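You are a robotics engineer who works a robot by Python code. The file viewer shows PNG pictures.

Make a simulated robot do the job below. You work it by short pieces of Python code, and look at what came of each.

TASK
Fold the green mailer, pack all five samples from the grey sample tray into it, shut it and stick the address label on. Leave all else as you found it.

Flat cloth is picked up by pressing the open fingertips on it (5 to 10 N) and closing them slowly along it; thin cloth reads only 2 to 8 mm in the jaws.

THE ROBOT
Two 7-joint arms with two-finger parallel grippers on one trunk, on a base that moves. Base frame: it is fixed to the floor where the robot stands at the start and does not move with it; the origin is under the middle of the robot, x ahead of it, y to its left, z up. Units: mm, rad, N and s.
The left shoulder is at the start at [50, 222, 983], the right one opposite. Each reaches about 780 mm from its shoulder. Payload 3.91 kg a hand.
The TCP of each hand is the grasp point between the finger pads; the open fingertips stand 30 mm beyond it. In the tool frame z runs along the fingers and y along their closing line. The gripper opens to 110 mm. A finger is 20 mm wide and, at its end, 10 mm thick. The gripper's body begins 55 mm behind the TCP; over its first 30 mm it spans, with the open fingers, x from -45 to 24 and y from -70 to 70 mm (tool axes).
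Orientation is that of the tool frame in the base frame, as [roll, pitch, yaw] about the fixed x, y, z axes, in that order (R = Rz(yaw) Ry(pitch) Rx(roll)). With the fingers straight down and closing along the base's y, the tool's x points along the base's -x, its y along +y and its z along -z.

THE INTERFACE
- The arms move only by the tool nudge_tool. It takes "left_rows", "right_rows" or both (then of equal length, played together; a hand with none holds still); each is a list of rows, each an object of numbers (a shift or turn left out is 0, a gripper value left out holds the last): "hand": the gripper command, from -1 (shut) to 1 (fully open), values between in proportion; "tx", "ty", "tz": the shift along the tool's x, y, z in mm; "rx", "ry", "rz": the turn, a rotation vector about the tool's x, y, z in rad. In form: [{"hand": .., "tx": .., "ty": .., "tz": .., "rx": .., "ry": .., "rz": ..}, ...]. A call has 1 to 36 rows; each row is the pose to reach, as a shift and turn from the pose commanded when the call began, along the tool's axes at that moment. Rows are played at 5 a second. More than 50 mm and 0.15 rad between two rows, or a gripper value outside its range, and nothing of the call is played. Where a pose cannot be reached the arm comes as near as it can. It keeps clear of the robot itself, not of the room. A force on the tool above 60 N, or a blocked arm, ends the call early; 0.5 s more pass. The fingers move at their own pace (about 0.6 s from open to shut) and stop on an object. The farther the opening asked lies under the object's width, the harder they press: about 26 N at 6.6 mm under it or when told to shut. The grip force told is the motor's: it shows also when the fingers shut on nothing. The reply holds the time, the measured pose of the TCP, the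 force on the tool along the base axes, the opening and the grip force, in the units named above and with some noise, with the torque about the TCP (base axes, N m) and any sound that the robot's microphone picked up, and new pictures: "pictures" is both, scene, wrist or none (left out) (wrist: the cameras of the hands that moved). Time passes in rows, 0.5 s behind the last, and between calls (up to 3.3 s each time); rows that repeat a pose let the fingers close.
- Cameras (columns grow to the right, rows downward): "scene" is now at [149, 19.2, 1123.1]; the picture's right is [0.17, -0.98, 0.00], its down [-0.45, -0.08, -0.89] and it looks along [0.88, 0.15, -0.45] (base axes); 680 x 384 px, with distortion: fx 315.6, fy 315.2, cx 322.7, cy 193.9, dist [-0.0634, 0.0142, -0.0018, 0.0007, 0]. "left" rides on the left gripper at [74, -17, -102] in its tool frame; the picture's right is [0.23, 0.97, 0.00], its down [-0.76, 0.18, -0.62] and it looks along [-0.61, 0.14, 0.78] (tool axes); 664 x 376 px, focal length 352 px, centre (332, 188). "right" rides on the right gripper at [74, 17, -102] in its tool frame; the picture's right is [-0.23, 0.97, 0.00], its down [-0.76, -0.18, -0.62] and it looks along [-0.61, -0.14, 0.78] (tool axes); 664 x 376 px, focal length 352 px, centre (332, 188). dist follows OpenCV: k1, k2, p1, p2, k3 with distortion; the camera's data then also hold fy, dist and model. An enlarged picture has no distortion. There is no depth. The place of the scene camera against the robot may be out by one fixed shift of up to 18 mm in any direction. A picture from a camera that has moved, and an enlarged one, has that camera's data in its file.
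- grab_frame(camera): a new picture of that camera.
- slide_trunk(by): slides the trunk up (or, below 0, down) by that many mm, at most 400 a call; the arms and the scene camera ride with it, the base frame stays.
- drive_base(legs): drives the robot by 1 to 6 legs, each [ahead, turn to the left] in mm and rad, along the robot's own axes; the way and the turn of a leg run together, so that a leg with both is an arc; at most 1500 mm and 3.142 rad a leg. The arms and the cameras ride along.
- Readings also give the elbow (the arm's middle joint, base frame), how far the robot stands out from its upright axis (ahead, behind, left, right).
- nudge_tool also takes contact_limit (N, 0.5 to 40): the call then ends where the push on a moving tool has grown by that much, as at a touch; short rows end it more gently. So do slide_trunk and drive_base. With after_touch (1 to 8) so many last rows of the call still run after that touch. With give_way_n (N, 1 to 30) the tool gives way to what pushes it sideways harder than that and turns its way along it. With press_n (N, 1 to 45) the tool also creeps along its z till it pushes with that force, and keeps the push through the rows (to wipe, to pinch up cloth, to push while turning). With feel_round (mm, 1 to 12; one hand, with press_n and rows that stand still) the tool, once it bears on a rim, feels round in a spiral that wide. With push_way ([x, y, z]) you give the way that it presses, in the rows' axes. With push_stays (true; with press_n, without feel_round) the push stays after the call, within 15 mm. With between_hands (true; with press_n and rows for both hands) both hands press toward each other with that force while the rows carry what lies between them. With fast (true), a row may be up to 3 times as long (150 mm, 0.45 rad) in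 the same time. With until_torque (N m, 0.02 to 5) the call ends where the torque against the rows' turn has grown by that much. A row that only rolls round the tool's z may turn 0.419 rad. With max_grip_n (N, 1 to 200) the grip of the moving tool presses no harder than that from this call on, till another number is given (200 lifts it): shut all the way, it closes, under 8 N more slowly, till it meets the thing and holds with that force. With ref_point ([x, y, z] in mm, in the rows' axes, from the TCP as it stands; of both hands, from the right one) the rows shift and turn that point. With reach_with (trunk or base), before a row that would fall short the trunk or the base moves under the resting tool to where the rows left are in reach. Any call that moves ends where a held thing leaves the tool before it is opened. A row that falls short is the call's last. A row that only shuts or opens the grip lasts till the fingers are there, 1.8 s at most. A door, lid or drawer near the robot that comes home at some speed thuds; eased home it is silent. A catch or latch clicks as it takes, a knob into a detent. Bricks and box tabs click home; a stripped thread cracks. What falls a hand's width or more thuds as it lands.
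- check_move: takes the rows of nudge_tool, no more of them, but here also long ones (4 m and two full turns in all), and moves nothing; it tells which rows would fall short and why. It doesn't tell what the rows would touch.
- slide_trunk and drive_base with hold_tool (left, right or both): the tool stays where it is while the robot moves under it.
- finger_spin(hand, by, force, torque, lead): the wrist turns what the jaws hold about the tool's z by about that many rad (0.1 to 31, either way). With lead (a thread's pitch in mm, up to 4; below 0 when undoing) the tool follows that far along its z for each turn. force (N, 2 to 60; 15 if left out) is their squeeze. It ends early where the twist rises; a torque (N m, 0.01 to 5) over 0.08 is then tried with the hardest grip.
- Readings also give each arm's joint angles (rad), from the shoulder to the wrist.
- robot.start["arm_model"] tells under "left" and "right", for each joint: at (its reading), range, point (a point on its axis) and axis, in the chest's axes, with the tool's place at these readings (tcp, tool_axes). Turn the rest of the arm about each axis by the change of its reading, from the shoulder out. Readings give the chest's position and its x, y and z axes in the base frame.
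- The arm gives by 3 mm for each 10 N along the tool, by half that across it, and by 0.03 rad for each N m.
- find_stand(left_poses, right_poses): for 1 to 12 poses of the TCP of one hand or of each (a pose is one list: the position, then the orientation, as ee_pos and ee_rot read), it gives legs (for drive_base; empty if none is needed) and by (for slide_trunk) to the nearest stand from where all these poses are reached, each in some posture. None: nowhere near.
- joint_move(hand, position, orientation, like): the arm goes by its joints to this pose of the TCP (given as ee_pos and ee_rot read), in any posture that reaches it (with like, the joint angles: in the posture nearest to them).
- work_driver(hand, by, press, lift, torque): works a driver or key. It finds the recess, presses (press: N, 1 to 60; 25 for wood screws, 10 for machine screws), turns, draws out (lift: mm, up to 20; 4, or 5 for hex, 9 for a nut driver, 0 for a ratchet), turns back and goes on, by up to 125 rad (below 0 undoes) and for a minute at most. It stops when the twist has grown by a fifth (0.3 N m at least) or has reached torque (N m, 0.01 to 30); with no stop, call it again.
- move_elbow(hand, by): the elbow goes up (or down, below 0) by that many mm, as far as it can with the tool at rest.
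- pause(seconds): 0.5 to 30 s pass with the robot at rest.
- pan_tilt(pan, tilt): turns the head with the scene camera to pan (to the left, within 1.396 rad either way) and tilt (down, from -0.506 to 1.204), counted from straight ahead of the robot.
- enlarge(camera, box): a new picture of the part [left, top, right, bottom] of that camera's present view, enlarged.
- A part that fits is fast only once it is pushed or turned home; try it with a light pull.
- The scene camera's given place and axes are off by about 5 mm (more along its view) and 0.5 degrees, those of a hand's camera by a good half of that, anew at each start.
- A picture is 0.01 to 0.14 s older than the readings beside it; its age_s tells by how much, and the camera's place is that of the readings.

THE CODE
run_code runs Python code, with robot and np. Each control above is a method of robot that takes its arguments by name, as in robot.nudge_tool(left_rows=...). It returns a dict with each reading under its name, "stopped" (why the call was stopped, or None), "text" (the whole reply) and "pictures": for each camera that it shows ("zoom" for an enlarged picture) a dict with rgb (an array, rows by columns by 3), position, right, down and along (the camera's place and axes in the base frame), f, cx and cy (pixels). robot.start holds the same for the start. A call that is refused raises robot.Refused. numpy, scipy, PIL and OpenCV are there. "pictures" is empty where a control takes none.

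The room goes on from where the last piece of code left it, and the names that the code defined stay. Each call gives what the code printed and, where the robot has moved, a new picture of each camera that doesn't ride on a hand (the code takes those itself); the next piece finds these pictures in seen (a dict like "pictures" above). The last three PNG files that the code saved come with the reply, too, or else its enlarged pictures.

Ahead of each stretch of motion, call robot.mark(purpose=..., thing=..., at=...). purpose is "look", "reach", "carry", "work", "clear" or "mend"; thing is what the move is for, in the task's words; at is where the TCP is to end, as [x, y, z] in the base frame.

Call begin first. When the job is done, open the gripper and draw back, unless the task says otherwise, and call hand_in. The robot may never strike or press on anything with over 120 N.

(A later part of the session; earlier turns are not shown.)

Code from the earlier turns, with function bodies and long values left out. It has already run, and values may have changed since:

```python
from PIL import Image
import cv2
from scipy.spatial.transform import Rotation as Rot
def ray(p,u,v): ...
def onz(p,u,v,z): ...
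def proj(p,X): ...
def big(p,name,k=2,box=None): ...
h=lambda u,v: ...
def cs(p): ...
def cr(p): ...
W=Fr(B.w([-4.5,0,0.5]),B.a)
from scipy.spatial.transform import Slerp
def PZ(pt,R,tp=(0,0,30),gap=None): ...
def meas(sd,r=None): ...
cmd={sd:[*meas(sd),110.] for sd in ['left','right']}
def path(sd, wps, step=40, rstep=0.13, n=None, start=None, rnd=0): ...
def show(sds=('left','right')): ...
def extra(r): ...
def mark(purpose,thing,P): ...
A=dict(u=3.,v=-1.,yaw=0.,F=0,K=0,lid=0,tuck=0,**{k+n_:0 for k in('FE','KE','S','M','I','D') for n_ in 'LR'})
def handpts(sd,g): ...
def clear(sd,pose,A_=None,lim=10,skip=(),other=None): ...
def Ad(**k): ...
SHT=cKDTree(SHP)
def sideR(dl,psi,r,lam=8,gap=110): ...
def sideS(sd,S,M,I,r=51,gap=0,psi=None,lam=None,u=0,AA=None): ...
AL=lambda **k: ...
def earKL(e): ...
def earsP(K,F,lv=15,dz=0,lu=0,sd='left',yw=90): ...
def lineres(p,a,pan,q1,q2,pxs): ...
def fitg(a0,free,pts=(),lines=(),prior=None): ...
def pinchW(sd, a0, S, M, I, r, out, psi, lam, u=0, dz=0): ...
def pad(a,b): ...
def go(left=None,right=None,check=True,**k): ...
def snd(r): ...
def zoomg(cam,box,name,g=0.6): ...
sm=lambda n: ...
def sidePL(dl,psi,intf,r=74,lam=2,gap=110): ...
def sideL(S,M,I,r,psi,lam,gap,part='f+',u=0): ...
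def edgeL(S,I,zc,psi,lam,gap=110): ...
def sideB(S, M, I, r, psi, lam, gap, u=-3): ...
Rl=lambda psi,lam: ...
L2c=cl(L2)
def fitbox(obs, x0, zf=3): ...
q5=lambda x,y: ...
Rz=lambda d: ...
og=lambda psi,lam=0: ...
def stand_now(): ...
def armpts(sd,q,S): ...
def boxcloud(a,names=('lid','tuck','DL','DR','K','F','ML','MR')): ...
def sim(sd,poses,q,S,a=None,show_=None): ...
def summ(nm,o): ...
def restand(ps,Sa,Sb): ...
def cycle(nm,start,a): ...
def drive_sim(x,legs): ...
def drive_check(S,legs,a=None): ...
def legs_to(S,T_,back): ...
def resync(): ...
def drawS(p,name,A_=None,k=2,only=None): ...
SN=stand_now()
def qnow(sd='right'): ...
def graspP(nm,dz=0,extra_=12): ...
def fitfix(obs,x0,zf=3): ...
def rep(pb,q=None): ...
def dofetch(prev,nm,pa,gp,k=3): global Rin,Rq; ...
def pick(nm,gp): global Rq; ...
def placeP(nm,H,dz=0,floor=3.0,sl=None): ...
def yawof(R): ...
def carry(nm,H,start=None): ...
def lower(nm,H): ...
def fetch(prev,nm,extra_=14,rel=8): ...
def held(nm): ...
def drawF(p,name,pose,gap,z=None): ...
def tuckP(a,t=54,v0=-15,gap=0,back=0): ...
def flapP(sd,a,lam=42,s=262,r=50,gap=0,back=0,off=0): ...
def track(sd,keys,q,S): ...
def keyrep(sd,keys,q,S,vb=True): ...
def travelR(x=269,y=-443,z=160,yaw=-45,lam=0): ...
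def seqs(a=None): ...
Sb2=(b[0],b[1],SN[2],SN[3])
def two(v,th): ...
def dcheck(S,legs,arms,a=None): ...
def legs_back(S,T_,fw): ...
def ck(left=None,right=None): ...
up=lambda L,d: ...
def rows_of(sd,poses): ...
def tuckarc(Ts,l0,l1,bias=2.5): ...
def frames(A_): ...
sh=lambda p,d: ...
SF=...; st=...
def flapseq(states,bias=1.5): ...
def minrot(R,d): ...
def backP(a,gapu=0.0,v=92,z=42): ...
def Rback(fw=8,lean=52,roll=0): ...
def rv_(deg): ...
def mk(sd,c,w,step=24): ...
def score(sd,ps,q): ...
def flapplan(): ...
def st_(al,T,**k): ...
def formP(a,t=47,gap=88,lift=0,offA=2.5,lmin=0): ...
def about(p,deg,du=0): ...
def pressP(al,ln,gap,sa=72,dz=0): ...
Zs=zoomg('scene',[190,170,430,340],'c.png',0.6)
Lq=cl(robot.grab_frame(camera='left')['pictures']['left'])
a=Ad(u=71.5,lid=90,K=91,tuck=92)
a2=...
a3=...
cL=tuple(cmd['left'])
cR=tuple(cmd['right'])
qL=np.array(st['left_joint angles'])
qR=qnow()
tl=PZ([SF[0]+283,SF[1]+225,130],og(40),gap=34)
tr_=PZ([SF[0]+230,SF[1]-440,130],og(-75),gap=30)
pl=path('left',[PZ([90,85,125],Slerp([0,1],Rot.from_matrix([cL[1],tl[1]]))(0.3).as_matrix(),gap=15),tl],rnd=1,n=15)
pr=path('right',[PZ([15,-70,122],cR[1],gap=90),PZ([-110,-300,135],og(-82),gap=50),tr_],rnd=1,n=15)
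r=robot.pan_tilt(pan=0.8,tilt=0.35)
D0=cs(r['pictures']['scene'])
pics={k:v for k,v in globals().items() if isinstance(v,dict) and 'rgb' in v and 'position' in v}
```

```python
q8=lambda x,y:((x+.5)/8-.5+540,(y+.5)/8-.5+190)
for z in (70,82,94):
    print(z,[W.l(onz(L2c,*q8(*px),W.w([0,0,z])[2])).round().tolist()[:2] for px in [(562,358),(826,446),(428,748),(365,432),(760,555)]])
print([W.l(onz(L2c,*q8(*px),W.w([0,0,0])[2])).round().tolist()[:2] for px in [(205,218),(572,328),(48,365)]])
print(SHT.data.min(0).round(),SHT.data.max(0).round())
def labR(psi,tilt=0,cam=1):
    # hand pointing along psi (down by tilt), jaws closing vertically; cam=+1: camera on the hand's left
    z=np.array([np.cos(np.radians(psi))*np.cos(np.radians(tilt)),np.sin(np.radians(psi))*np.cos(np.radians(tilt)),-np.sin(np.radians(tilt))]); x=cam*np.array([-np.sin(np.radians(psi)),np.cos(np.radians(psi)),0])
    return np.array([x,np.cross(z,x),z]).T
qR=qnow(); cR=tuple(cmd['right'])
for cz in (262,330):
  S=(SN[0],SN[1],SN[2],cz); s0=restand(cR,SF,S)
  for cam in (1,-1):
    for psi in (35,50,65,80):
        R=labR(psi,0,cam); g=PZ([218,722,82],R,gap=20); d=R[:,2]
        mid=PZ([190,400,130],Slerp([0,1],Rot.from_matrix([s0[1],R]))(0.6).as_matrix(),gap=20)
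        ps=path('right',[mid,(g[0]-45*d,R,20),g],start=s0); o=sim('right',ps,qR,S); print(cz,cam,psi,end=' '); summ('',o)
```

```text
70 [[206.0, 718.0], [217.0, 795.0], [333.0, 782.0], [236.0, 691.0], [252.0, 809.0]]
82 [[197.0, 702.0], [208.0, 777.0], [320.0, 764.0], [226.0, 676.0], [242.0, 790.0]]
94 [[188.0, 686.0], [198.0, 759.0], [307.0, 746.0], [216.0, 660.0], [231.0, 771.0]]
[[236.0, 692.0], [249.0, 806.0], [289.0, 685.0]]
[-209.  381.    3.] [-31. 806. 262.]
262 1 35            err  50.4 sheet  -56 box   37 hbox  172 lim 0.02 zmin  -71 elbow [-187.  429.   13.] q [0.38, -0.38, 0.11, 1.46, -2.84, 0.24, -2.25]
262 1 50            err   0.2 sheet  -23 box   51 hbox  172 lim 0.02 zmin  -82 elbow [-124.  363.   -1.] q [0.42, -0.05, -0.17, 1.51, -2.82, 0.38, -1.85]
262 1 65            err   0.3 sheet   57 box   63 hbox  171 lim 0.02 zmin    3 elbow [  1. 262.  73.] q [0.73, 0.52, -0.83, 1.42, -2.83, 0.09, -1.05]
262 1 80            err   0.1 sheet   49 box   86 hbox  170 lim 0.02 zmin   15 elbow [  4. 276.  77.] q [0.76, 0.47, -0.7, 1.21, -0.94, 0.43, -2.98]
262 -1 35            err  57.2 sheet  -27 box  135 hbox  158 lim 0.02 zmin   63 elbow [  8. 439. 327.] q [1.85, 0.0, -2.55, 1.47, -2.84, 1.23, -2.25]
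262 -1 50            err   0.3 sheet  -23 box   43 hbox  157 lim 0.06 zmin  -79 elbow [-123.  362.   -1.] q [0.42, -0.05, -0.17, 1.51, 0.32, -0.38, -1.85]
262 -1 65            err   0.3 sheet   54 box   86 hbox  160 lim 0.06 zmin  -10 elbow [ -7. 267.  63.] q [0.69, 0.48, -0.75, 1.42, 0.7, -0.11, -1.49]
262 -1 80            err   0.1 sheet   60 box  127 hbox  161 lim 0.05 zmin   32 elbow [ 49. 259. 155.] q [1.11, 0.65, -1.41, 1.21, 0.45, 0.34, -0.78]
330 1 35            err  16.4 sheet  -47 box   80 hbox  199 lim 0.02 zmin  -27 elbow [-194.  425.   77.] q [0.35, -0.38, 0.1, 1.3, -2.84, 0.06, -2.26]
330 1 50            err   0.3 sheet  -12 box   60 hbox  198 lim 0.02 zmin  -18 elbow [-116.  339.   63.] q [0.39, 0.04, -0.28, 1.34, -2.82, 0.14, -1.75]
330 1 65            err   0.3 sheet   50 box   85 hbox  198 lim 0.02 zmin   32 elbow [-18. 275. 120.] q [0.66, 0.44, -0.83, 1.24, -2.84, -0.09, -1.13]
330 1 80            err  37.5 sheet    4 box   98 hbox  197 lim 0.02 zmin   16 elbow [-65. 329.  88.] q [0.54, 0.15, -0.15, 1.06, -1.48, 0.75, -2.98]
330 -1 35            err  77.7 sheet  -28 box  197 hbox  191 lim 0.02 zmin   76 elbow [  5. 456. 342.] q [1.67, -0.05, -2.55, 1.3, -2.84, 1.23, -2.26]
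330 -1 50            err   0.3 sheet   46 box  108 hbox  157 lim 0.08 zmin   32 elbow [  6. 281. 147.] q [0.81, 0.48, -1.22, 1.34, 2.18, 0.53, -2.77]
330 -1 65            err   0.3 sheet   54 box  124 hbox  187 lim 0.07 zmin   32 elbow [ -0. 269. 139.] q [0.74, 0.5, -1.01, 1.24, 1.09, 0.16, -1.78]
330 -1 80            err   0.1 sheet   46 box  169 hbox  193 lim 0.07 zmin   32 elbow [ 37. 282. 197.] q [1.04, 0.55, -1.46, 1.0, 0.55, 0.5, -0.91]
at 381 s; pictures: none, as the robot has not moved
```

```python
LB=dict(u=211.5,v=756.5,yaw=-7.5,z=70.5,L=116,Wd=78)   # middle of the front edge
def lpt(a,b,c=0,L_=None):
    L_=L_ or LB; return np.array([L_['u'],L_['v'],L_['z']])+Rz(L_['yaw'])@[a,b,c]
S=(SN[0],SN[1],SN[2],330); s0=restand(cR,SF,S)
R=labR(82.5,12,-1); g=PZ(lpt(10,-39+18),R,gap=24); d=R[:,2]
for nm,w in (('a',[PZ([170,380,150],labR(95,50,-1),gap=24),PZ([205,560,115],labR(88,22,-1),gap=24)]),
             ('b',[PZ([150,330,160],labR(105,62,-1),gap=24),PZ([200,540,125],labR(96,28,-1),gap=24)]),
             ('c',[PZ([130,300,170],og(-120,0),gap=24),PZ([195,480,130],labR(100,45,-1),gap=24)])):
    ps=path('right',w+[(g[0]-55*d,R,24),g],start=s0,rnd=0.8); o=sim('right',ps,qR,S); summ(nm+str(len(ps)),o); print('   q6',[round(x['q'][5],1) for x in o],'\n   q5',[round(x['q'][4],1) for x in o],'\n   err',[round(x['err']) for x in o])
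b=W.l(np.r_[st['robot x, y, heading'][:2],859]); Sb3=(b[0],b[1],SF[2],330.0)
arms={'right':(restand(cR,SF,(*SF[:3],330)),qR),'left':(restand(tuple(cmd['left']),SF,(*SF[:3],330)),np.array(st['left_joint angles']))}
for bk in (130,170,210):
    L_=legs_to(Sb3,(Sb2[0],Sb2[1],33.3),bk); print(bk,np.round(L_,2).tolist(),dcheck(Sb3,L_,arms))
```

```text
a28        err   0.1 sheet   40 box  170 hbox  191 lim 0.05 zmin   66 elbow [ 40. 291. 203.] q [1.06, 0.52, -1.36, 1.0, -0.2, 0.38, -0.24]
   q6 [np.float64(2.0), np.float64(1.9), np.float64(1.9), np.float64(1.9), np.float64(1.9), np.float64(1.8), np.float64(1.8), np.float64(1.7), np.float64(1.7), np.float64(1.6), np.float64(1.6), np.float64(1.5), np.float64(1.5), np.float64(1.4), np.float64(1.4), np.float64(1.3), np.float64(1.2), np.float64(1.2), np.float64(1.0), np.float64(0.9), np.float64(0.7), np.float64(0.6), np.float64(0.5), np.float64(0.5), np.float64(0.4), np.float64(0.3), np.float64(0.3), np.float64(0.4)] 
   q5 [np.float64(-1.4), np.float64(-1.3), np.float64(-1.3), np.float64(-1.3), np.float64(-1.3), np.float64(-1.2), np.float64(-1.2), np.float64(-1.2), np.float64(-1.1), np.float64(-1.1), np.float64(-1.1), np.float64(-1.1), np.float64(-1.0), np.float64(-1.0), np.float64(-1.0), np.float64(-1.0), np.float64(-1.0), np.float64(-1.0), np.float64(-1.0), np.float64(-0.9), np.float64(-0.7), np.float64(-0.6), np.float64(-0.4), np.float64(-0.3), np.float64(-0.2), np.float64(-0.2), np.float64(-0.2), np.float64(-0.2)] 
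   err [0, 0, 0, 0, 0, 0, 0, 0, 0, 0, 0, 0, 0, 0, 0, 0, 0, 0, 0, 0, 0, 0, 0, 0, 0, 0, 0, 0]
b28        err   0.1 sheet   40 box  175 hbox  190 lim 0.04 zmin   66 elbow [ 38. 290. 200.] q [1.05, 0.52, -1.34, 1.0, -0.25, 0.38, -0.21]
   q6 [np.float64(2.0), np.float64(1.9), np.float64(1.9), np.float64(1.9), np.float64(1.9), np.float64(1.9), np.float64(1.8), np.float64(1.8), np.float64(1.8), np.float64(1.7), np.float64(1.7), np.float64(1.6), np.float64(1.6), np.float64(1.6), np.float64(1.5), np.float64(1.5), np.float64(1.4), np.float64(1.3), np.float64(1.2), np.float64(1.0), np.float64(0.9), np.float64(0.8), np.float64(0.7), np.float64(0.6), np.float64(0.5), np.float64(0.4), np.float64(0.3), np.float64(0.4)] 
   q5 [np.float64(-1.4), np.float64(-1.4), np.float64(-1.3), np.float64(-1.3), np.float64(-1.3), np.float64(-1.3), np.float64(-1.3), np.float64(-1.2), np.float64(-1.2), np.float64(-1.2), np.float64(-1.2), np.float64(-1.2), np.float64(-1.2), np.float64(-1.1), np.float64(-1.1), np.float64(-1.1), np.float64(-1.1), np.float64(-1.1), np.float64(-1.0), np.float64(-0.9), np.float64(-0.7), np.float64(-0.6), np.float64(-0.5), np.float64(-0.4), np.float64(-0.3), np.float64(-0.3), np.float64(-0.2), np.float64(-0.2)] 
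   err [0, 0, 0, 0, 0, 0, 0, 0, 0, 0, 0, 0, 0, 0, 0, 0, 0, 0, 0, 0, 0, 0, 0, 0, 0, 0, 0, 0]
c26        err   0.3 sheet   40 box  167 hbox  191 lim 0.06 zmin   66 elbow [ 32. 291. 188.] q [0.99, 0.5, -1.2, 1.0, -0.48, 0.4, -0.07]
   q6 [np.float64(2.0), np.float64(1.9), np.float64(1.9), np.float64(1.9), np.float64(1.8), np.float64(1.8), np.float64(1.8), np.float64(1.8), np.float64(1.8), np.float64(1.7), np.float64(1.7), np.float64(1.6), np.float64(1.6), np.float64(1.5), np.float64(1.4), np.float64(1.3), np.float64(1.2), np.float64(1.1), np.float64(1.0), np.float64(0.9), np.float64(0.7), np.float64(0.6), np.float64(0.5), np.float64(0.4), np.float64(0.4), np.float64(0.4)] 
   q5 [np.float64(-1.4), np.float64(-1.4), np.float64(-1.4), np.float64(-1.4), np.float64(-1.4), np.float64(-1.4), np.float64(-1.5), np.float64(-1.5), np.float64(-1.5), np.float64(-1.5), np.float64(-1.4), np.float64(-1.4), np.float64(-1.3), np.float64(-1.3), np.float64(-1.2), np.float64(-1.1), np.float64(-1.1), np.float64(-1.0), np.float64(-0.9), np.float64(-0.9), np.float64(-0.8), np.float64(-0.7), np.float64(-0.6), np.float64(-0.5), np.float64(-0.5), np.float64(-0.5)] 
   err [0, 0, 0, 0, 0, 0, 0, 0, 0, 0, 0, 0, 0, 0, 0, 0, 0, 0, 0, 0, 0, 0, 0, 0, 0, 0]
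130 [[-130.0, 0.0], [0.0, 1.89], [601.64, -1.3]] ({'right': array([ 65., 145.]), 'left': array([145., 214.])}, array([-396.9,  435. ,   33.3]))
170 [[-170.0, 0.0], [0.0, 1.76], [608.33, -1.17]] ({'right': array([ 88., 166.]), 'left': array([145., 215.])}, array([-396.9,  435. ,   33.3]))
210 [[-210.0, 0.0], [0.0, 1.64], [618.53, -1.05]] ({'right': array([109., 192.]), 'left': array([145., 216.])}, array([-396.9,  434.9,   33.3]))
at 381 s; pictures: none, as the robot has not moved
```

```python
mark('reach','address label',lpt(10,-50))
st=robot.slide_trunk(by=float(round(330-stand_now()[3]))); resync(); SF2=stand_now(); print(SF2)
r=robot.pan_tilt(pan=0.0,tilt=0.6)
b=W.l(np.r_[st['robot x, y, heading'][:2],859]); Sb3=(b[0],b[1],SF2[2],SF2[3])
legs=legs_to(Sb3,(Sb2[0],Sb2[1]-4,33.3),180); print(legs,drive_check(Sb3,legs))
st=robot.drive_base(legs=legs); print(st['stopped'],extra(st),st['time'])
HD=st['robot x, y, heading'][2]; resync(); show(); SN=stand_now(); print(SN,st['stands out'])
Sx=cs(st['pictures']['scene']); big(Sx,'a.png'); print(proj(Sx,W.w(lpt(50,0))))
```

```text
(np.float64(-452.2075847224169), np.float64(-94.3579994330971), np.float64(-0.446674587049138), np.float64(334.0999999999999))
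[[-180, 0.0], [0.0, 1.7239683062250204], [606.3731419223924, -1.1349777230819154]] ({'left': array([147., 218.]), 'right': array([ 98., 176.])}, array([-396.9,  431. ,   33.3]))
None ['cut short: leg 3'] 392.4
 left: tip [-291.9  779.2  202.8] cmd-meas [-0.2 -0.1  0.4] ang 0.0 F [ 0.4  0.2 -0.8] gap 34.3 grip 0.1 elbow [-544.   926.3  416.2]
 right: tip [ 39.4 196.2 207.1] cmd-meas [-0.2  0.2 -0. ] ang 0.0 F [ 0.4 -0.4  0.1] gap 29.4 grip 0.0 elbow [-126.3   -3.2  308.7]
(np.float64(-399.79821126535893), np.float64(431.4971684352416), np.float64(33.70161000274793), np.float64(333.70000000000005)) [337.0, 293.0, 552.0, 569.0]
[366.8 194.1]
at 392 s; pictures: scene, a.png
```

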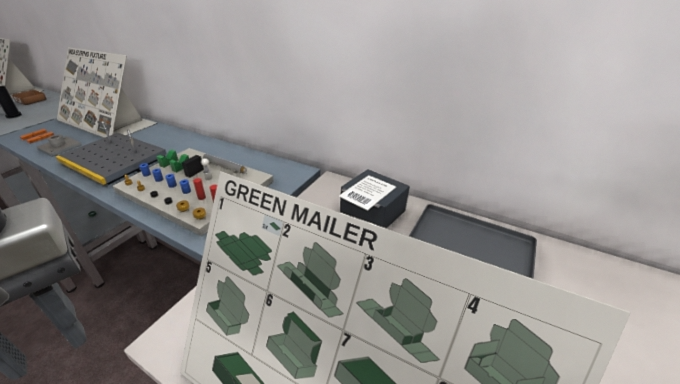

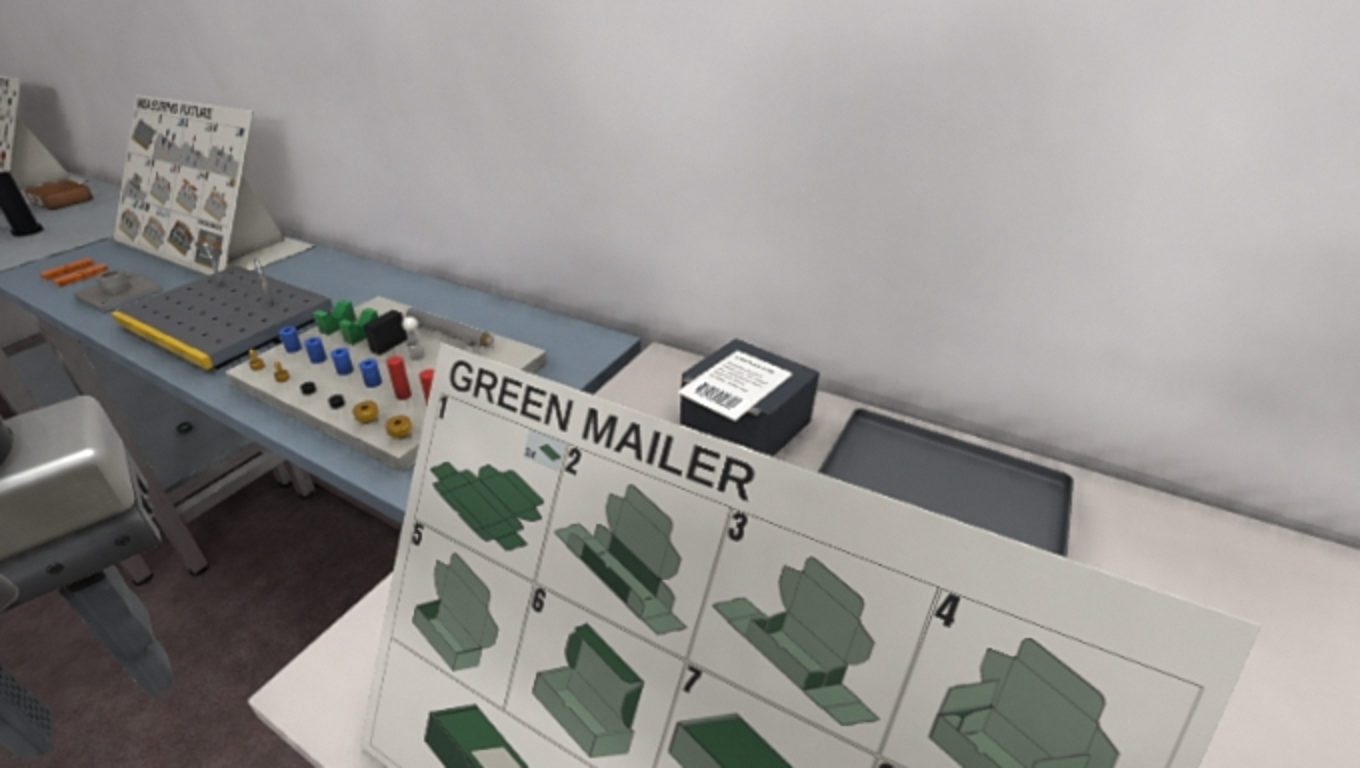

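```python
ZD=zoomg('scene',[320,162,433,226],'a.png',0.6)
print(W.l(ZD['position']))
# check the sheet's corner against my model
print(W.l(onz(Sx,*h(1259,626),W.w([0,0,262])[2])))
```

```text
[-270.1  514.2  465.9]
[-28.8 394.7 262. ]
at 392 s; pictures: a.png
```

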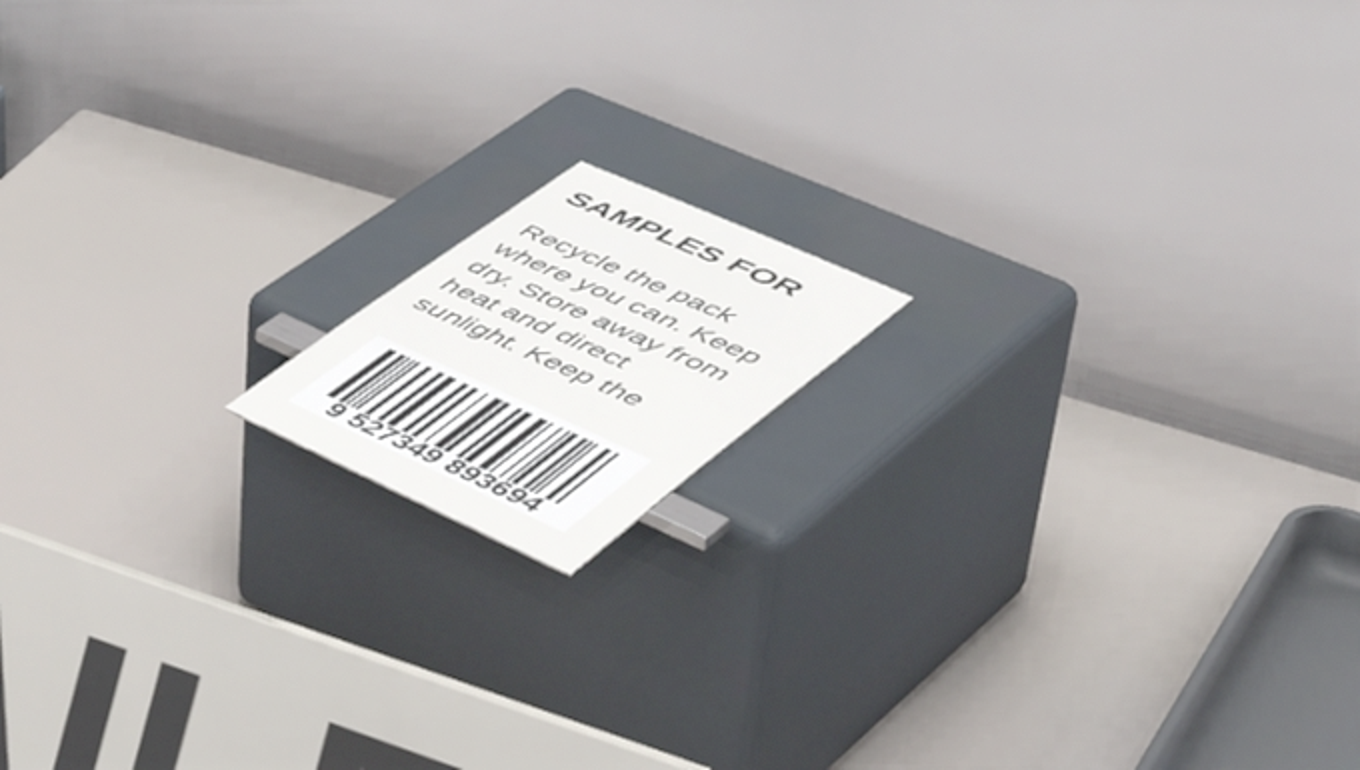

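```python
xd=fitbox([(ZD,(1,1,1),(572,84)),(ZD,(1,-1,1),(1081,289)),(ZD,(-1,1,1),(246,296)),(ZD,(-1,-1,1),(775,540)),(ZD,(-1,1,0),(238,601)),(ZD,(1,-1,0),(1026,591))],[300,745,-7.5,125,120,70],zf=0)
for z in (xd[5],xd[5]+1.5):
    C=[W.l(onz(ZD,*h(*px),W.w([0,0,z])[2])) for px in [(226,407),(572,576),(914,297),(581,160)]]
    bar=[W.l(onz(ZD,*h(*px),W.w([0,0,z-1])[2])) for px in [(705,541),(728,520),(256,331)]]
    print(round(z,1),np.round(C,1).tolist(),[round(np.linalg.norm(C[i]-C[i-1]),1) for i in range(4)],np.degrees(np.arctan2(*(C[2]-C[1])[[1,0]])).round(1),np.round(bar,1).tolist())
# triangulate the front corners with the early left-wrist picture
for a_,b_ in (((572,576),(562,358)),((226,407),(826,446)),((581,160),(428,748))):
    o1,d1=ray(ZD,*h(*a_)); o2,d2=ray(L2c,*q8(*b_)); t=np.linalg.lstsq(np.c_[d1,-d2],o2-o1,rcond=None)[0]; print(W.l(o1+t[0]*d1).round(1),W.l(o2+t[1]*d2).round(1))
```

```text
[296.7 746.2  -8.  107.5 117.4  73.2] rms 0.57
73.2 [[217.9, 796.2, 73.2], [207.2, 720.6, 73.2], [321.3, 706.0, 73.2], [331.6, 781.5, 73.2]] [np.float64(114.7), np.float64(76.3), np.float64(115.0), np.float64(76.3)] -7.3 [[230.1, 706.4, 72.2], [238.0, 705.7, 72.2], [243.6, 805.1, 72.2]]
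74.7 [[216.0, 795.1, 74.7], [205.4, 719.9, 74.7], [319.0, 705.2, 74.7], [329.3, 780.5, 74.7]] [np.float64(114.2), np.float64(76.0), np.float64(114.6), np.float64(76.0)] -7.3 [[228.2, 705.7, 73.7], [236.0, 705.0, 73.7], [241.7, 804.0, 73.7]]
[209.5 721.6  71.3] [207.3 720.4  67.9]
[218.9 796.8  72.4] [217.3 795.9  69.7]
[333.6 782.4  71.9] [332.6 781.8  70. ]
at 392 s; pictures: none, as the robot has not moved
```

```python
LB=dict(u=213.3,v=758.8,yaw=-7.4,z=72.3,L=114.5,Wd=76)
cR=tuple(cmd['right']); qR=qnow()
RL=labR(82.6,7,-1); gL=PZ(lpt(6.5,-38+19,0),RL,gap=26); d=RL[:,2]
pre=(gL[0]-np.array([d[0],d[1],0])*58+[0,0,2],RL,26)
ps=path('right',[PZ([165,380,165],labR(98,52,-1),gap=26),PZ([195,560,112],labR(90,22,-1),gap=26),pre],rnd=0.8)
o=rep(ps+[gL]); print([round(float(x['q'][5]),1) for x in o][-8:],[round(float(x['q'][4]),1) for x in o][-8:])
def lowest(p):
    X=np.vstack(list(handpts('right',p[2]).values()))@p[1].T+p[0]; m=(X[:,1]<640)&(X[:,1]>380); return X[m,2].min().round() if m.any() else None
print([lowest(p_) for p_ in ps[-6:]+[gL]])
ck(right=ps+[gL])
```

```text
27         err   0.3 sheet   30 box  167 hbox  198 lim 0.02 zmin   49 elbow [ 26. 303. 192.] q [1.01, 0.48, -1.29, 0.9, -0.05, 0.47, -0.44]
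117/199/198 119/200/206 122/200/214 127/201/223 137/202/232 147/203/243 140/204/249 136/204/253 136/205/254 138/205/255 142/206/253 143/206/252 142/206/252 144/206/253 149/206/255 156/206/258 163/205/262 163/206/271 165/204/279 167/203/280 160/198/272 148/190/275 134/178/289 118/169/314 98/167/346 74/178/383 30/233/441
[0.9, 0.7, 0.6, 0.5, 0.5, 0.4, 0.4, 0.5] [-0.8, -0.6, -0.4, -0.3, -0.2, -0.1, -0.0, -0.1]
[np.float64(112.0), np.float64(100.0), np.float64(81.0), np.float64(62.0), np.float64(42.0), np.float64(23.0), np.float64(22.0)]
every row is in reach
at 392 s; pictures: scene
```

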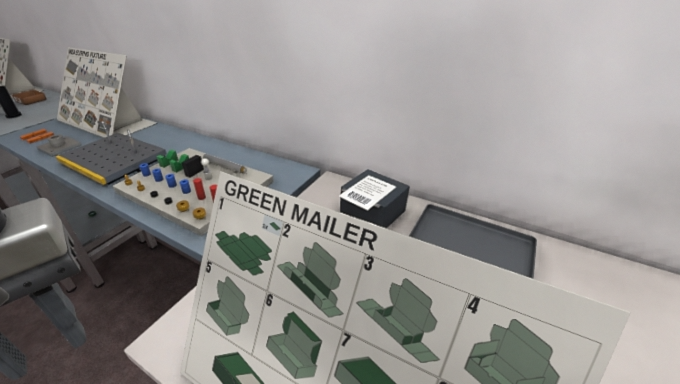

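```python
mark('reach','address label',gL[0])
r=go(right=ps); print(qnow().round(2))
def drawL(p,name,L_=None,k=2,pose=None):
    big(p,name,k); im=np.array(Image.open(name)); L_=L_ or LB
    for pts,col in (([(0,-38),(114.5,-38),(114.5,38),(0,38),(0,-38)],(255,0,255)),([(31,-50.5),(23,-50.5),(23,50.5)],(0,255,255))):
        P=W.w(np.array([lpt(a,b,0 if col[0] else -1,L_) for a,b in pts])); P=np.vstack([np.linspace(P[i],P[i+1],20) for i in range(len(P)-1)]); P=P[(P-p['position'])@p['along']>10]
        cv2.polylines(im,[np.round(((proj(p,P)+.5)*k-.5)*8).astype(np.int32)],False,col,1,cv2.LINE_AA,3)
    Image.fromarray(im).save(name)
Rq=cr(robot.grab_frame(camera='right')['pictures']['right']); drawL(Rq,'a.png')
ZD2=zoomg('scene',[320,162,460,250],'b.png',0.6); drawL(ZD2,'b.png')
rep(path('right',[gL],step=15))
```

```text
t 398.0 stopped: None []
 left: tip [-290.6  779.4  203.7] cmd-meas [-1.4 -0.2 -0.5] ang 0.0 F [0.1 0.2 0. ] gap 34.3 grip 0.1 elbow [-540.6  922.6  417.6]
 right: tip [210.9 680.7  74.1] cmd-meas [-1.1  1.4  0.3] ang 0.1 F [-0.8 -0.7 -0.1] gap 26.4 grip 0.2 elbow [ 22.5 239.1 188.7]
[ 0.9  0.7 -1.2  1.1 -0.1  0.4 -0.4]
4          err   0.0 sheet   29 box  187 hbox  398 lim 0.87 zmin   49 elbow [ 23. 303. 187.] q [0.98, 0.47, -1.23, 0.9, -0.16, 0.47, -0.38]
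64/187/398 53/201/412 41/216/427 29/231/441
at 398 s; pictures: scene, a.png, b.png
```

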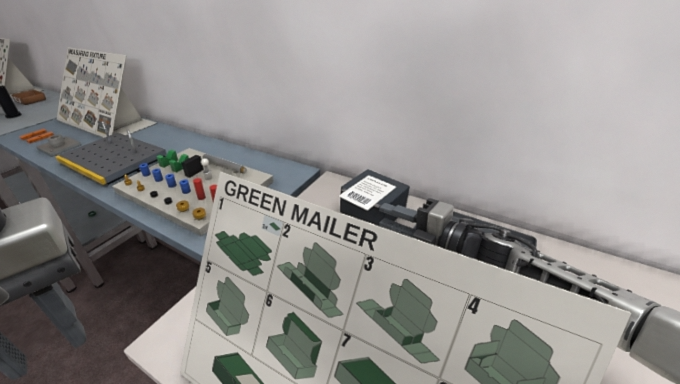

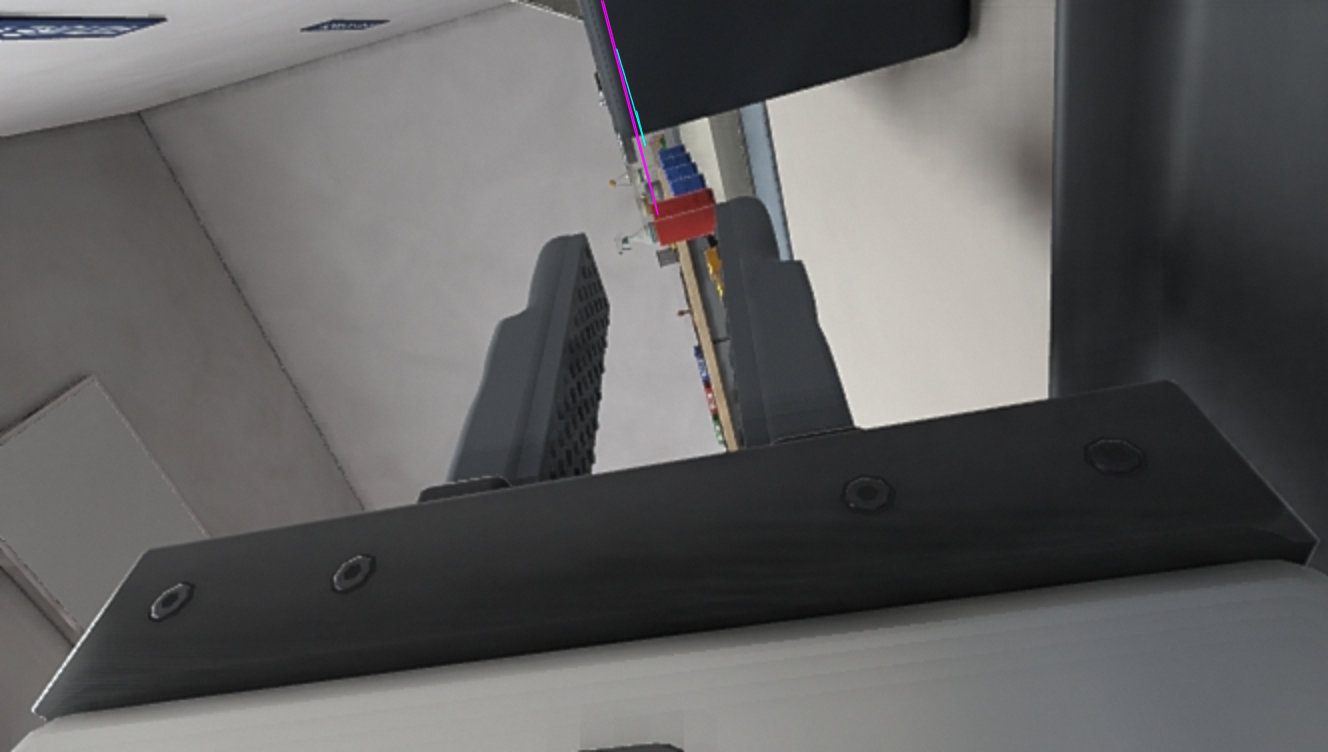

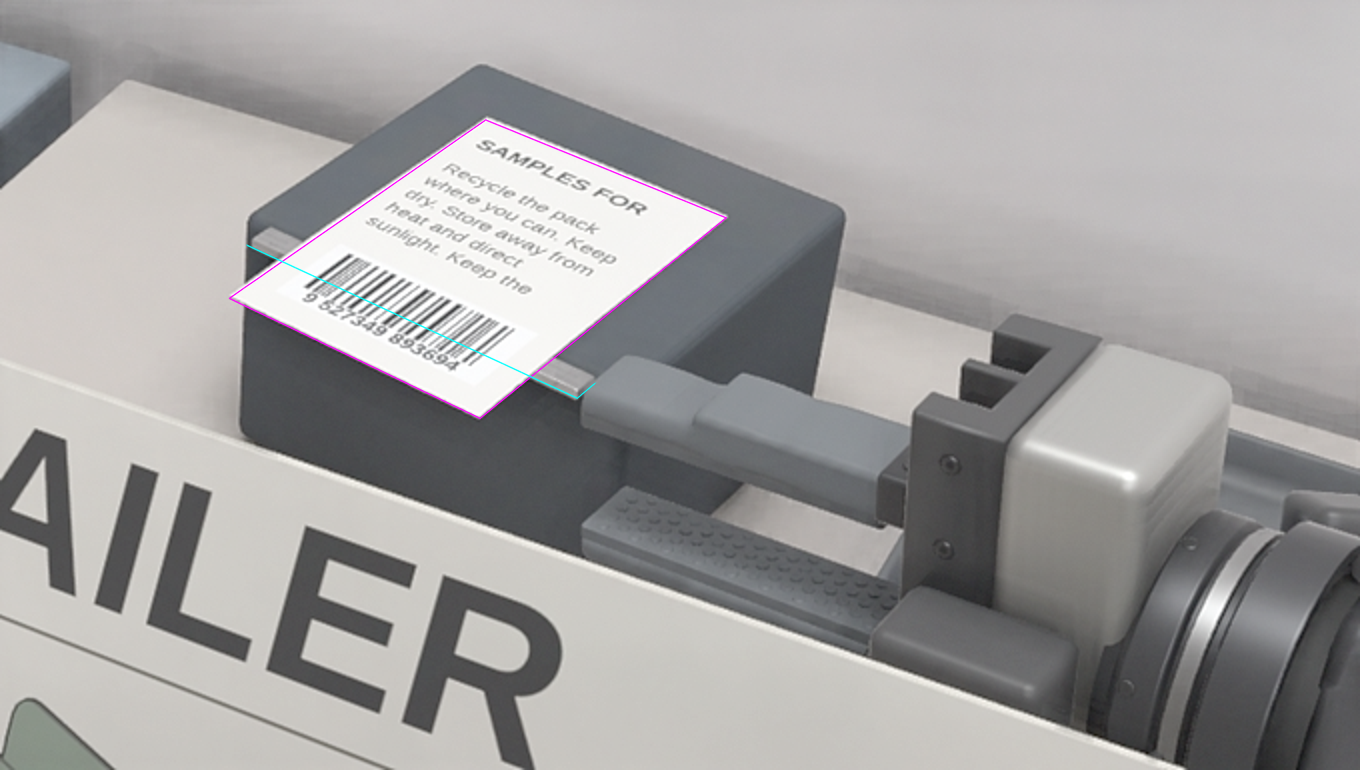

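```python
Zr=zoomg('right',[270,40,390,130],'a.png',0.6); drawL(Zr,'a.png')
P,R=meas('right'); g=st['right_finger_gap']
for nm,pt,px in (('upper front',[-10,-g/2,30],(582,424)),('lower front',[-10,g/2,30],(582,524)),('lower back',[10,g/2,30],(628,486))):
    X=P+R@pt; print(nm,X.round(1),((proj(ZD2,W.w(X))+.5)*2-.5).round(),px,(W.l(onz(ZD2,*h(*px),W.w(X)[2]))-X).round(1))
```

```text
upper front [201.2 683.5  87.2] [620. 437.] (582, 424) [-0.2  9.3  0. ]
lower front [200.8 680.4  61. ] [619. 533.] (582, 524) [-1.9  8.6  0. ]
lower back [220.6 677.8  61. ] [665. 491.] (628, 486) [-2.9  8.1  0. ]
at 398 s; pictures: a.png
```

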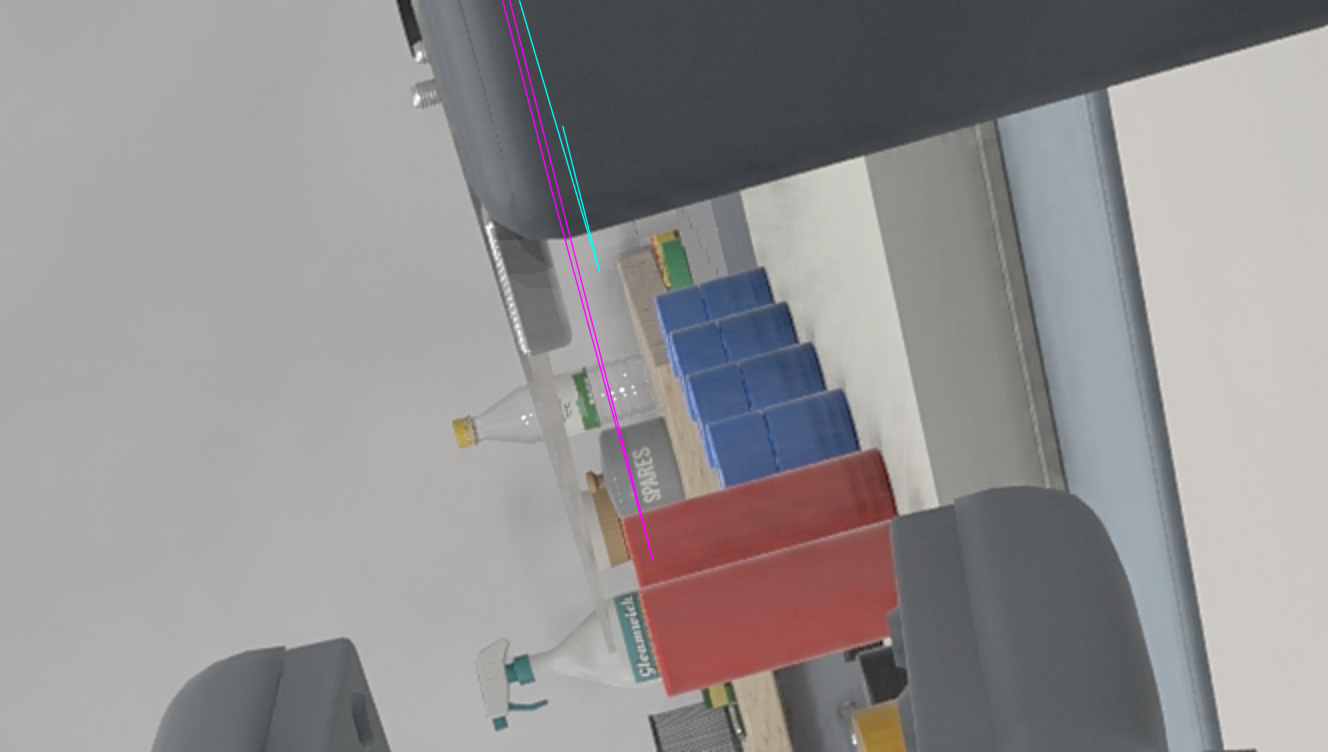

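```python
ZDc=dict(ZD2); ZDc['position']=np.array(ZD2['position'])-(W.w([-1.7,8.7,0])-W.w([0,0,0]))
def tri2(p1,a_,p2,b_):
    o1,d1=ray(p1,*h(*a_)); o2,d2=ray(p2,*h(*b_)); t=np.linalg.lstsq(np.c_[d1,-d2],o2-o1,rcond=None)[0]; return W.l(o1+t[0]*d1),W.l(o2+t[1]*d2)
for a_,b_ in (((480,418),(612,652)),((578,391),(524,350)),((594,376),(488,225))): print(np.round(tri2(ZDc,a_,Zr,b_),1).tolist())
zc=tri2(ZDc,(480,418),Zr,(612,652))[1][2]
C=[W.l(onz(ZDc,*h(*px),W.w([0,0,zc])[2])) for px in [(230,297),(480,418),(727,216),(486,118)]]; print(np.round(C,1).tolist(),[round(float(np.linalg.norm(C[i]-C[i-1])),1) for i in range(4)],np.degrees(np.arctan2(*(C[2]-C[1])[[1,0]])).round(1))
```

```text
[[206.2, 710.7, 75.5], [206.7, 710.8, 76.1]]
[[228.3, 695.9, 75.7], [228.7, 695.9, 76.2]]
[[235.3, 695.0, 76.2], [235.4, 695.0, 76.3]]
[[215.6, 785.0, 76.1], [205.5, 710.3, 76.1], [318.7, 695.8, 76.1], [328.4, 770.7, 76.1]] [113.7, 75.4, 114.1, 75.5] -7.3
at 398 s; pictures: none, as the robot has not moved
```

```python
LB.update(u=211.0,v=748.0,z=76.0,yaw=-7.3,L=114,Wd=75.5)
RL=labR(82.7,5,-1); gL=PZ(lpt(7.0,-37.7+20,1.0),RL,gap=22)
pa=path('right',[(gL[0]-RL[:,2]*22*np.array([1,1,0]),RL,24),gL],step=14); rep(pa); print([lowest(p_) for p_ in pa])
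mark('reach','address label',gL[0])
r=go(right=pa)
Zr=zoomg('right',[250,50,410,170],'a.png',0.6); drawL(Zr,'a.png')
ZD2=zoomg('scene',[320,162,460,250],'b.png',0.6)
```

```text
4          err   0.0 sheet   37 box  184 hbox  396 lim 0.90 zmin   46 elbow [ 21. 293. 181.] q [0.94, 0.5, -1.18, 0.94, -0.15, 0.49, -0.42]
65/184/396 56/195/408 46/207/420 37/219/432
[np.float64(23.0), np.float64(23.0), np.float64(23.0), np.float64(23.0)]
t 399.4 stopped: None []
 left: tip [-290.6  779.4  203.5] cmd-meas [-1.5 -0.3 -0.3] ang 0.0 F [0.3 0.1 0.8] gap 34.3 grip 0.1 elbow [-540.6  922.6  417.6]
 right: tip [215.8 729.5  76.4] cmd-meas [-0.1  0.1  0.6] ang 0.2 F [0.  1.  0.5] gap 22.9 grip 0.0 elbow [ 21.9 290.2 183.4]
at 399 s; pictures: scene, a.png, b.png
```

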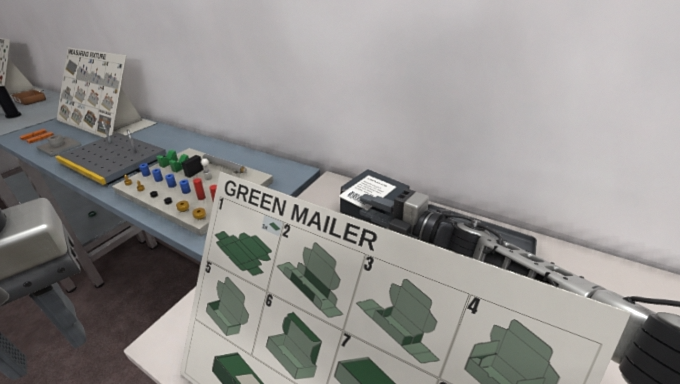

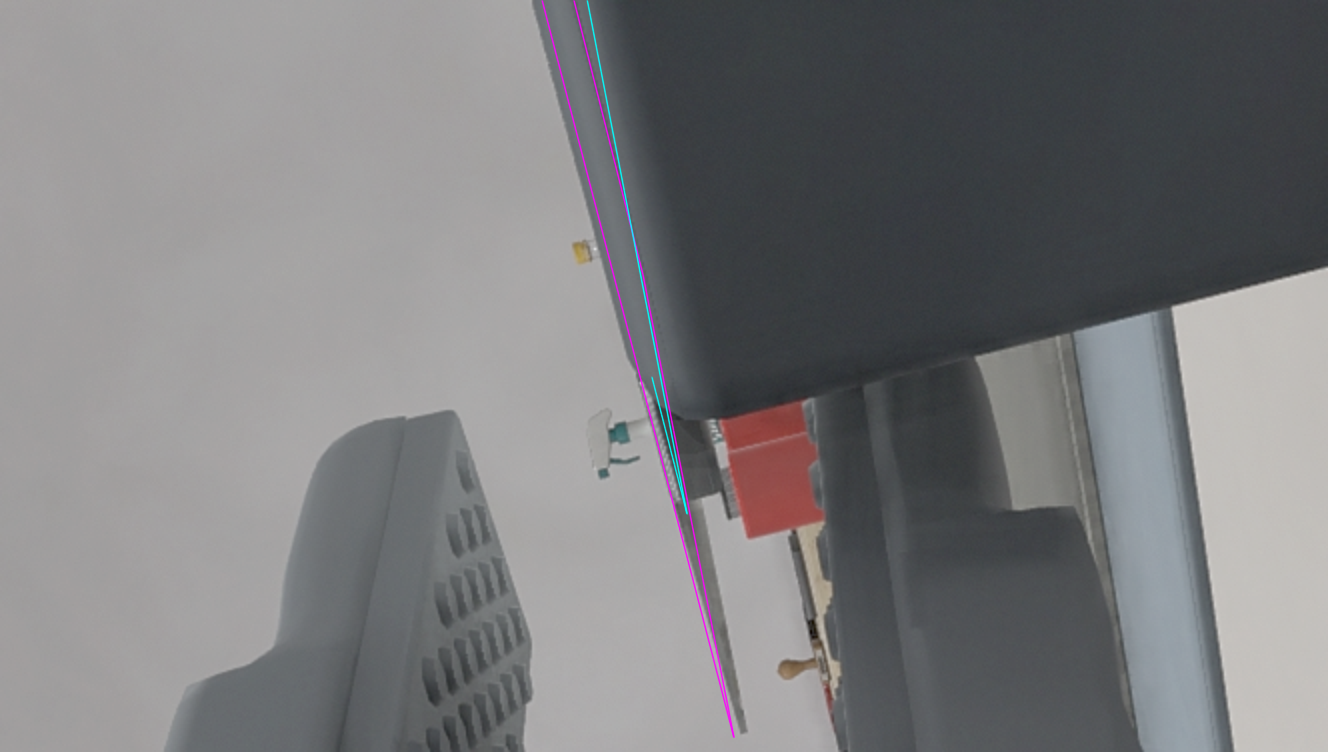

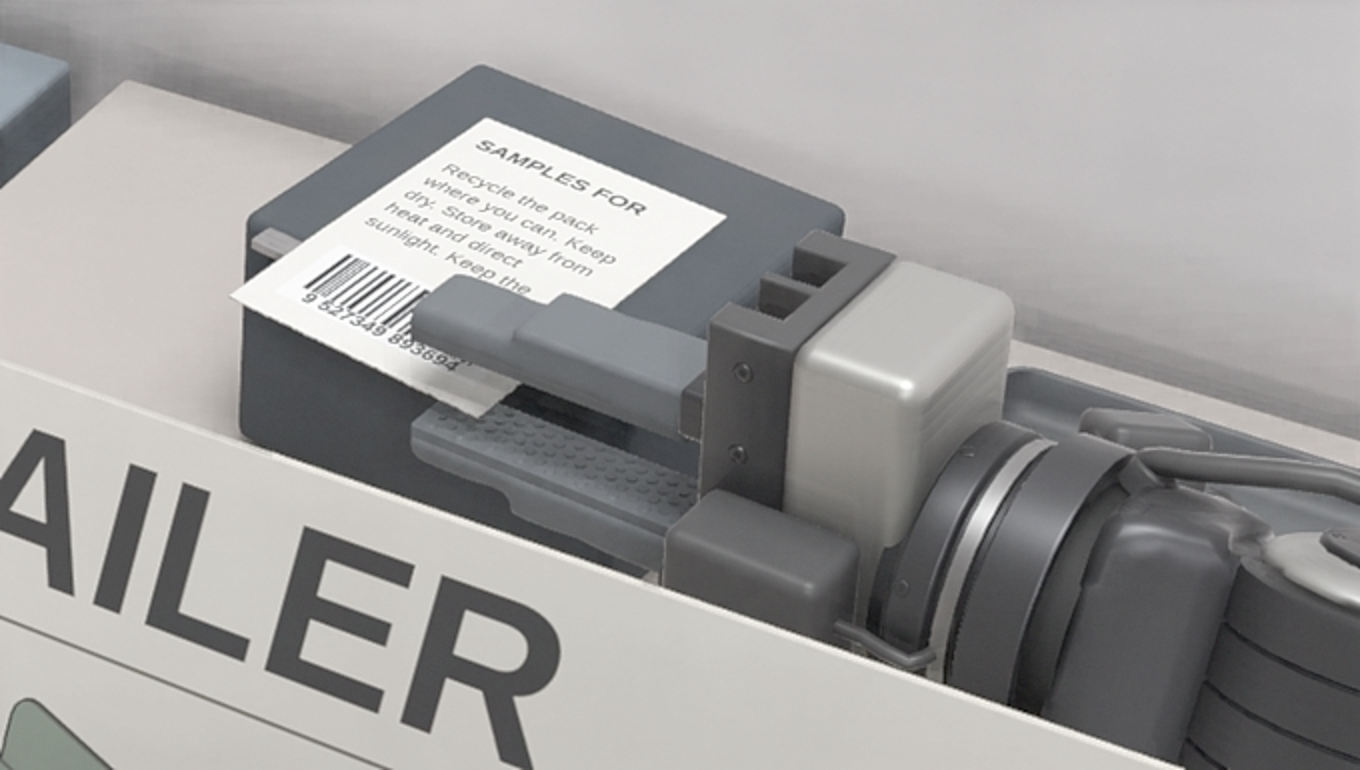

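```python
c0=tuple(cmd['right'])
r=go(right=[(c0[0]+[0,0,0.5],RL,8),(c0[0]+[0,0,1.5],RL,0),(c0[0]+[0,0,1.5],RL,0)]); print(r['right_wrist_torque'],snd(r))
ZD2=zoomg('scene',[320,162,460,250],'b.png',0.6)
P,R=meas('right'); HL=dict(R=R.T@Rz(LB['yaw']),c=R.T@(lpt(57,0)-P)); print(HL['c'])
```

```text
t 400.3 stopped: None []
 left: tip [-290.7  779.6  203.4] cmd-meas [-1.4 -0.4 -0.2] ang 0.0 F [ 0.5  0.  -0.5] gap 34.3 grip 0.2 elbow [-541.4  925.5  415.6]
 right: tip [216.6 729.3  78.9] cmd-meas [-0.9  0.2 -0.4] ang 0.2 F [-0.2 -0.  -0.1] gap 0.0 grip 24.8 elbow [ 21.9 290.2 183.4]
[-0.04, 0.0, -0.02] []
[49.1  1.4 48. ]
at 400 s; pictures: scene, b.png
```

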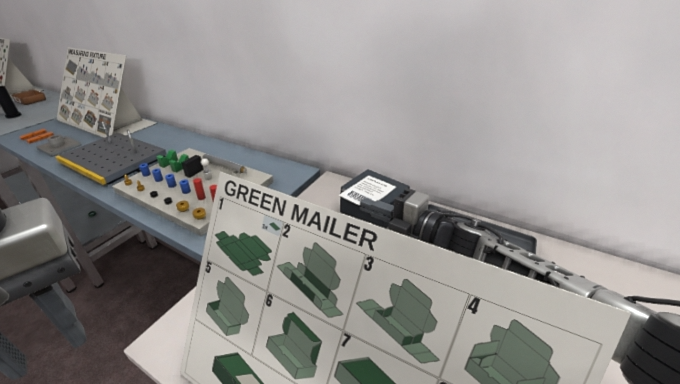

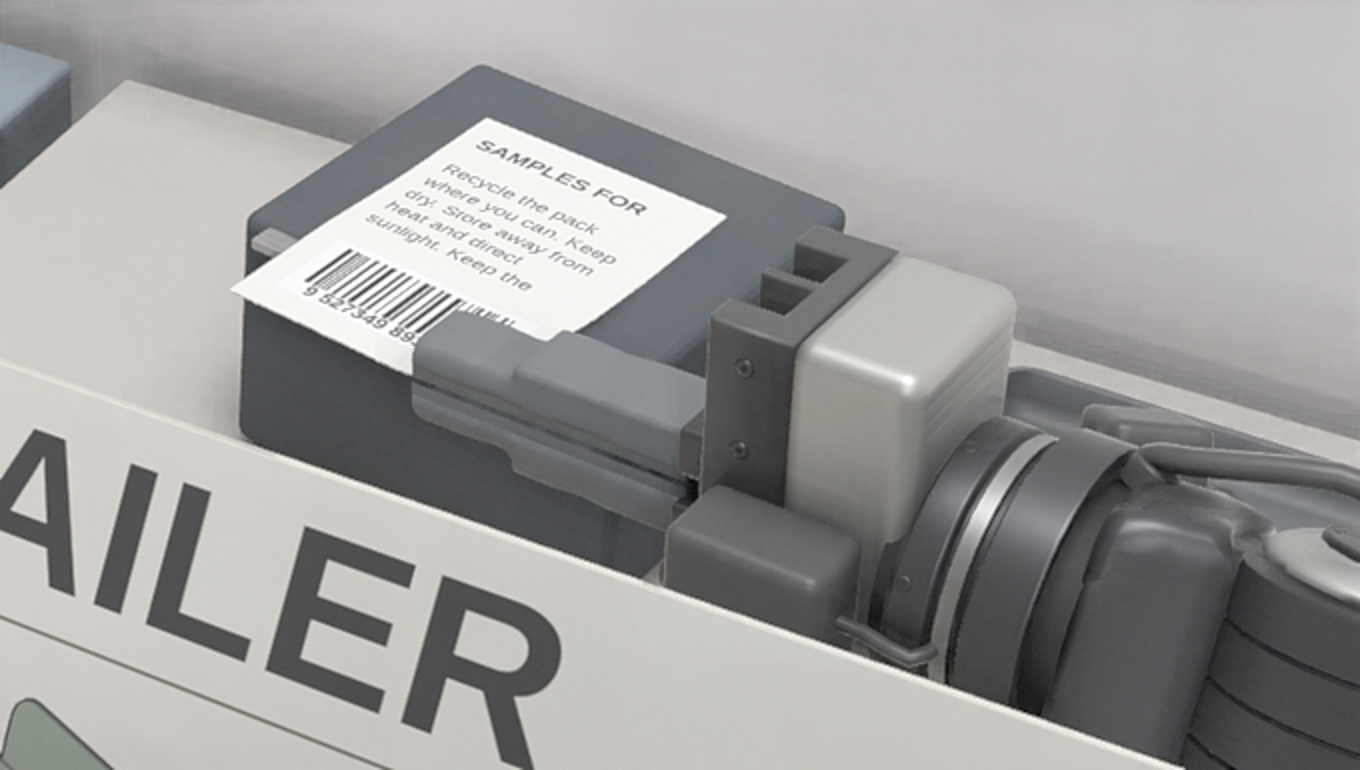

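```python
c0=tuple(cmd['right']); t0=c0[0]+c0[1]@[0,0,30]; ea=Rz(LB['yaw'])@[1,0,0]; eb=Rz(LB['yaw'])@[0,1,0]
def peelP(dz,da,roll): return PZ(t0+ea*da+[0,0,dz],Rot.from_rotvec(eb*np.radians(roll)).as_matrix()@RL,gap=0)
pp=[peelP(*s) for s in [(4,0.4,4),(10,1.6,9),(16,3,13),(22,4.2,16)]]; rep(pp)
mark('work','address label',peelP(55,12,22)[0])
r=go(right=pp,contact_limit=5); print(r['right_wrist_torque'],snd(r))
ZD2=zoomg('scene',[320,150,460,238],'b.png',0.6)
Rq=cr(robot.grab_frame(camera='right')['pictures']['right']); big(Rq,'a.png')
```

```text
4          err   0.3 sheet   38 box  220 hbox  432 lim 0.91 zmin   52 elbow [ 31. 289. 200.] q [1.02, 0.54, -1.27, 0.96, -0.07, 0.5, -0.12]
38/220/432 39/221/432 39/223/432 40/224/432
t 402.5 stopped: None []
 left: tip [-290.7  779.6  203.5] cmd-meas [-1.4 -0.4 -0.3] ang 0.0 F [-0.5 -0.5 -0.1] gap 34.3 grip 0.1 elbow [-541.4  925.5  415.6]
 right: tip [219.1 727.5 102.4] cmd-meas [ 0.7  1.6 -1.8] ang 0.2 F [ 0.3  0.1 -0.6] gap 0.0 grip 24.5 elbow [ 31.5 287.7 201.1]
[-0.02, -0.03, -0.02] []
at 402 s; pictures: scene, b.png, a.png
```

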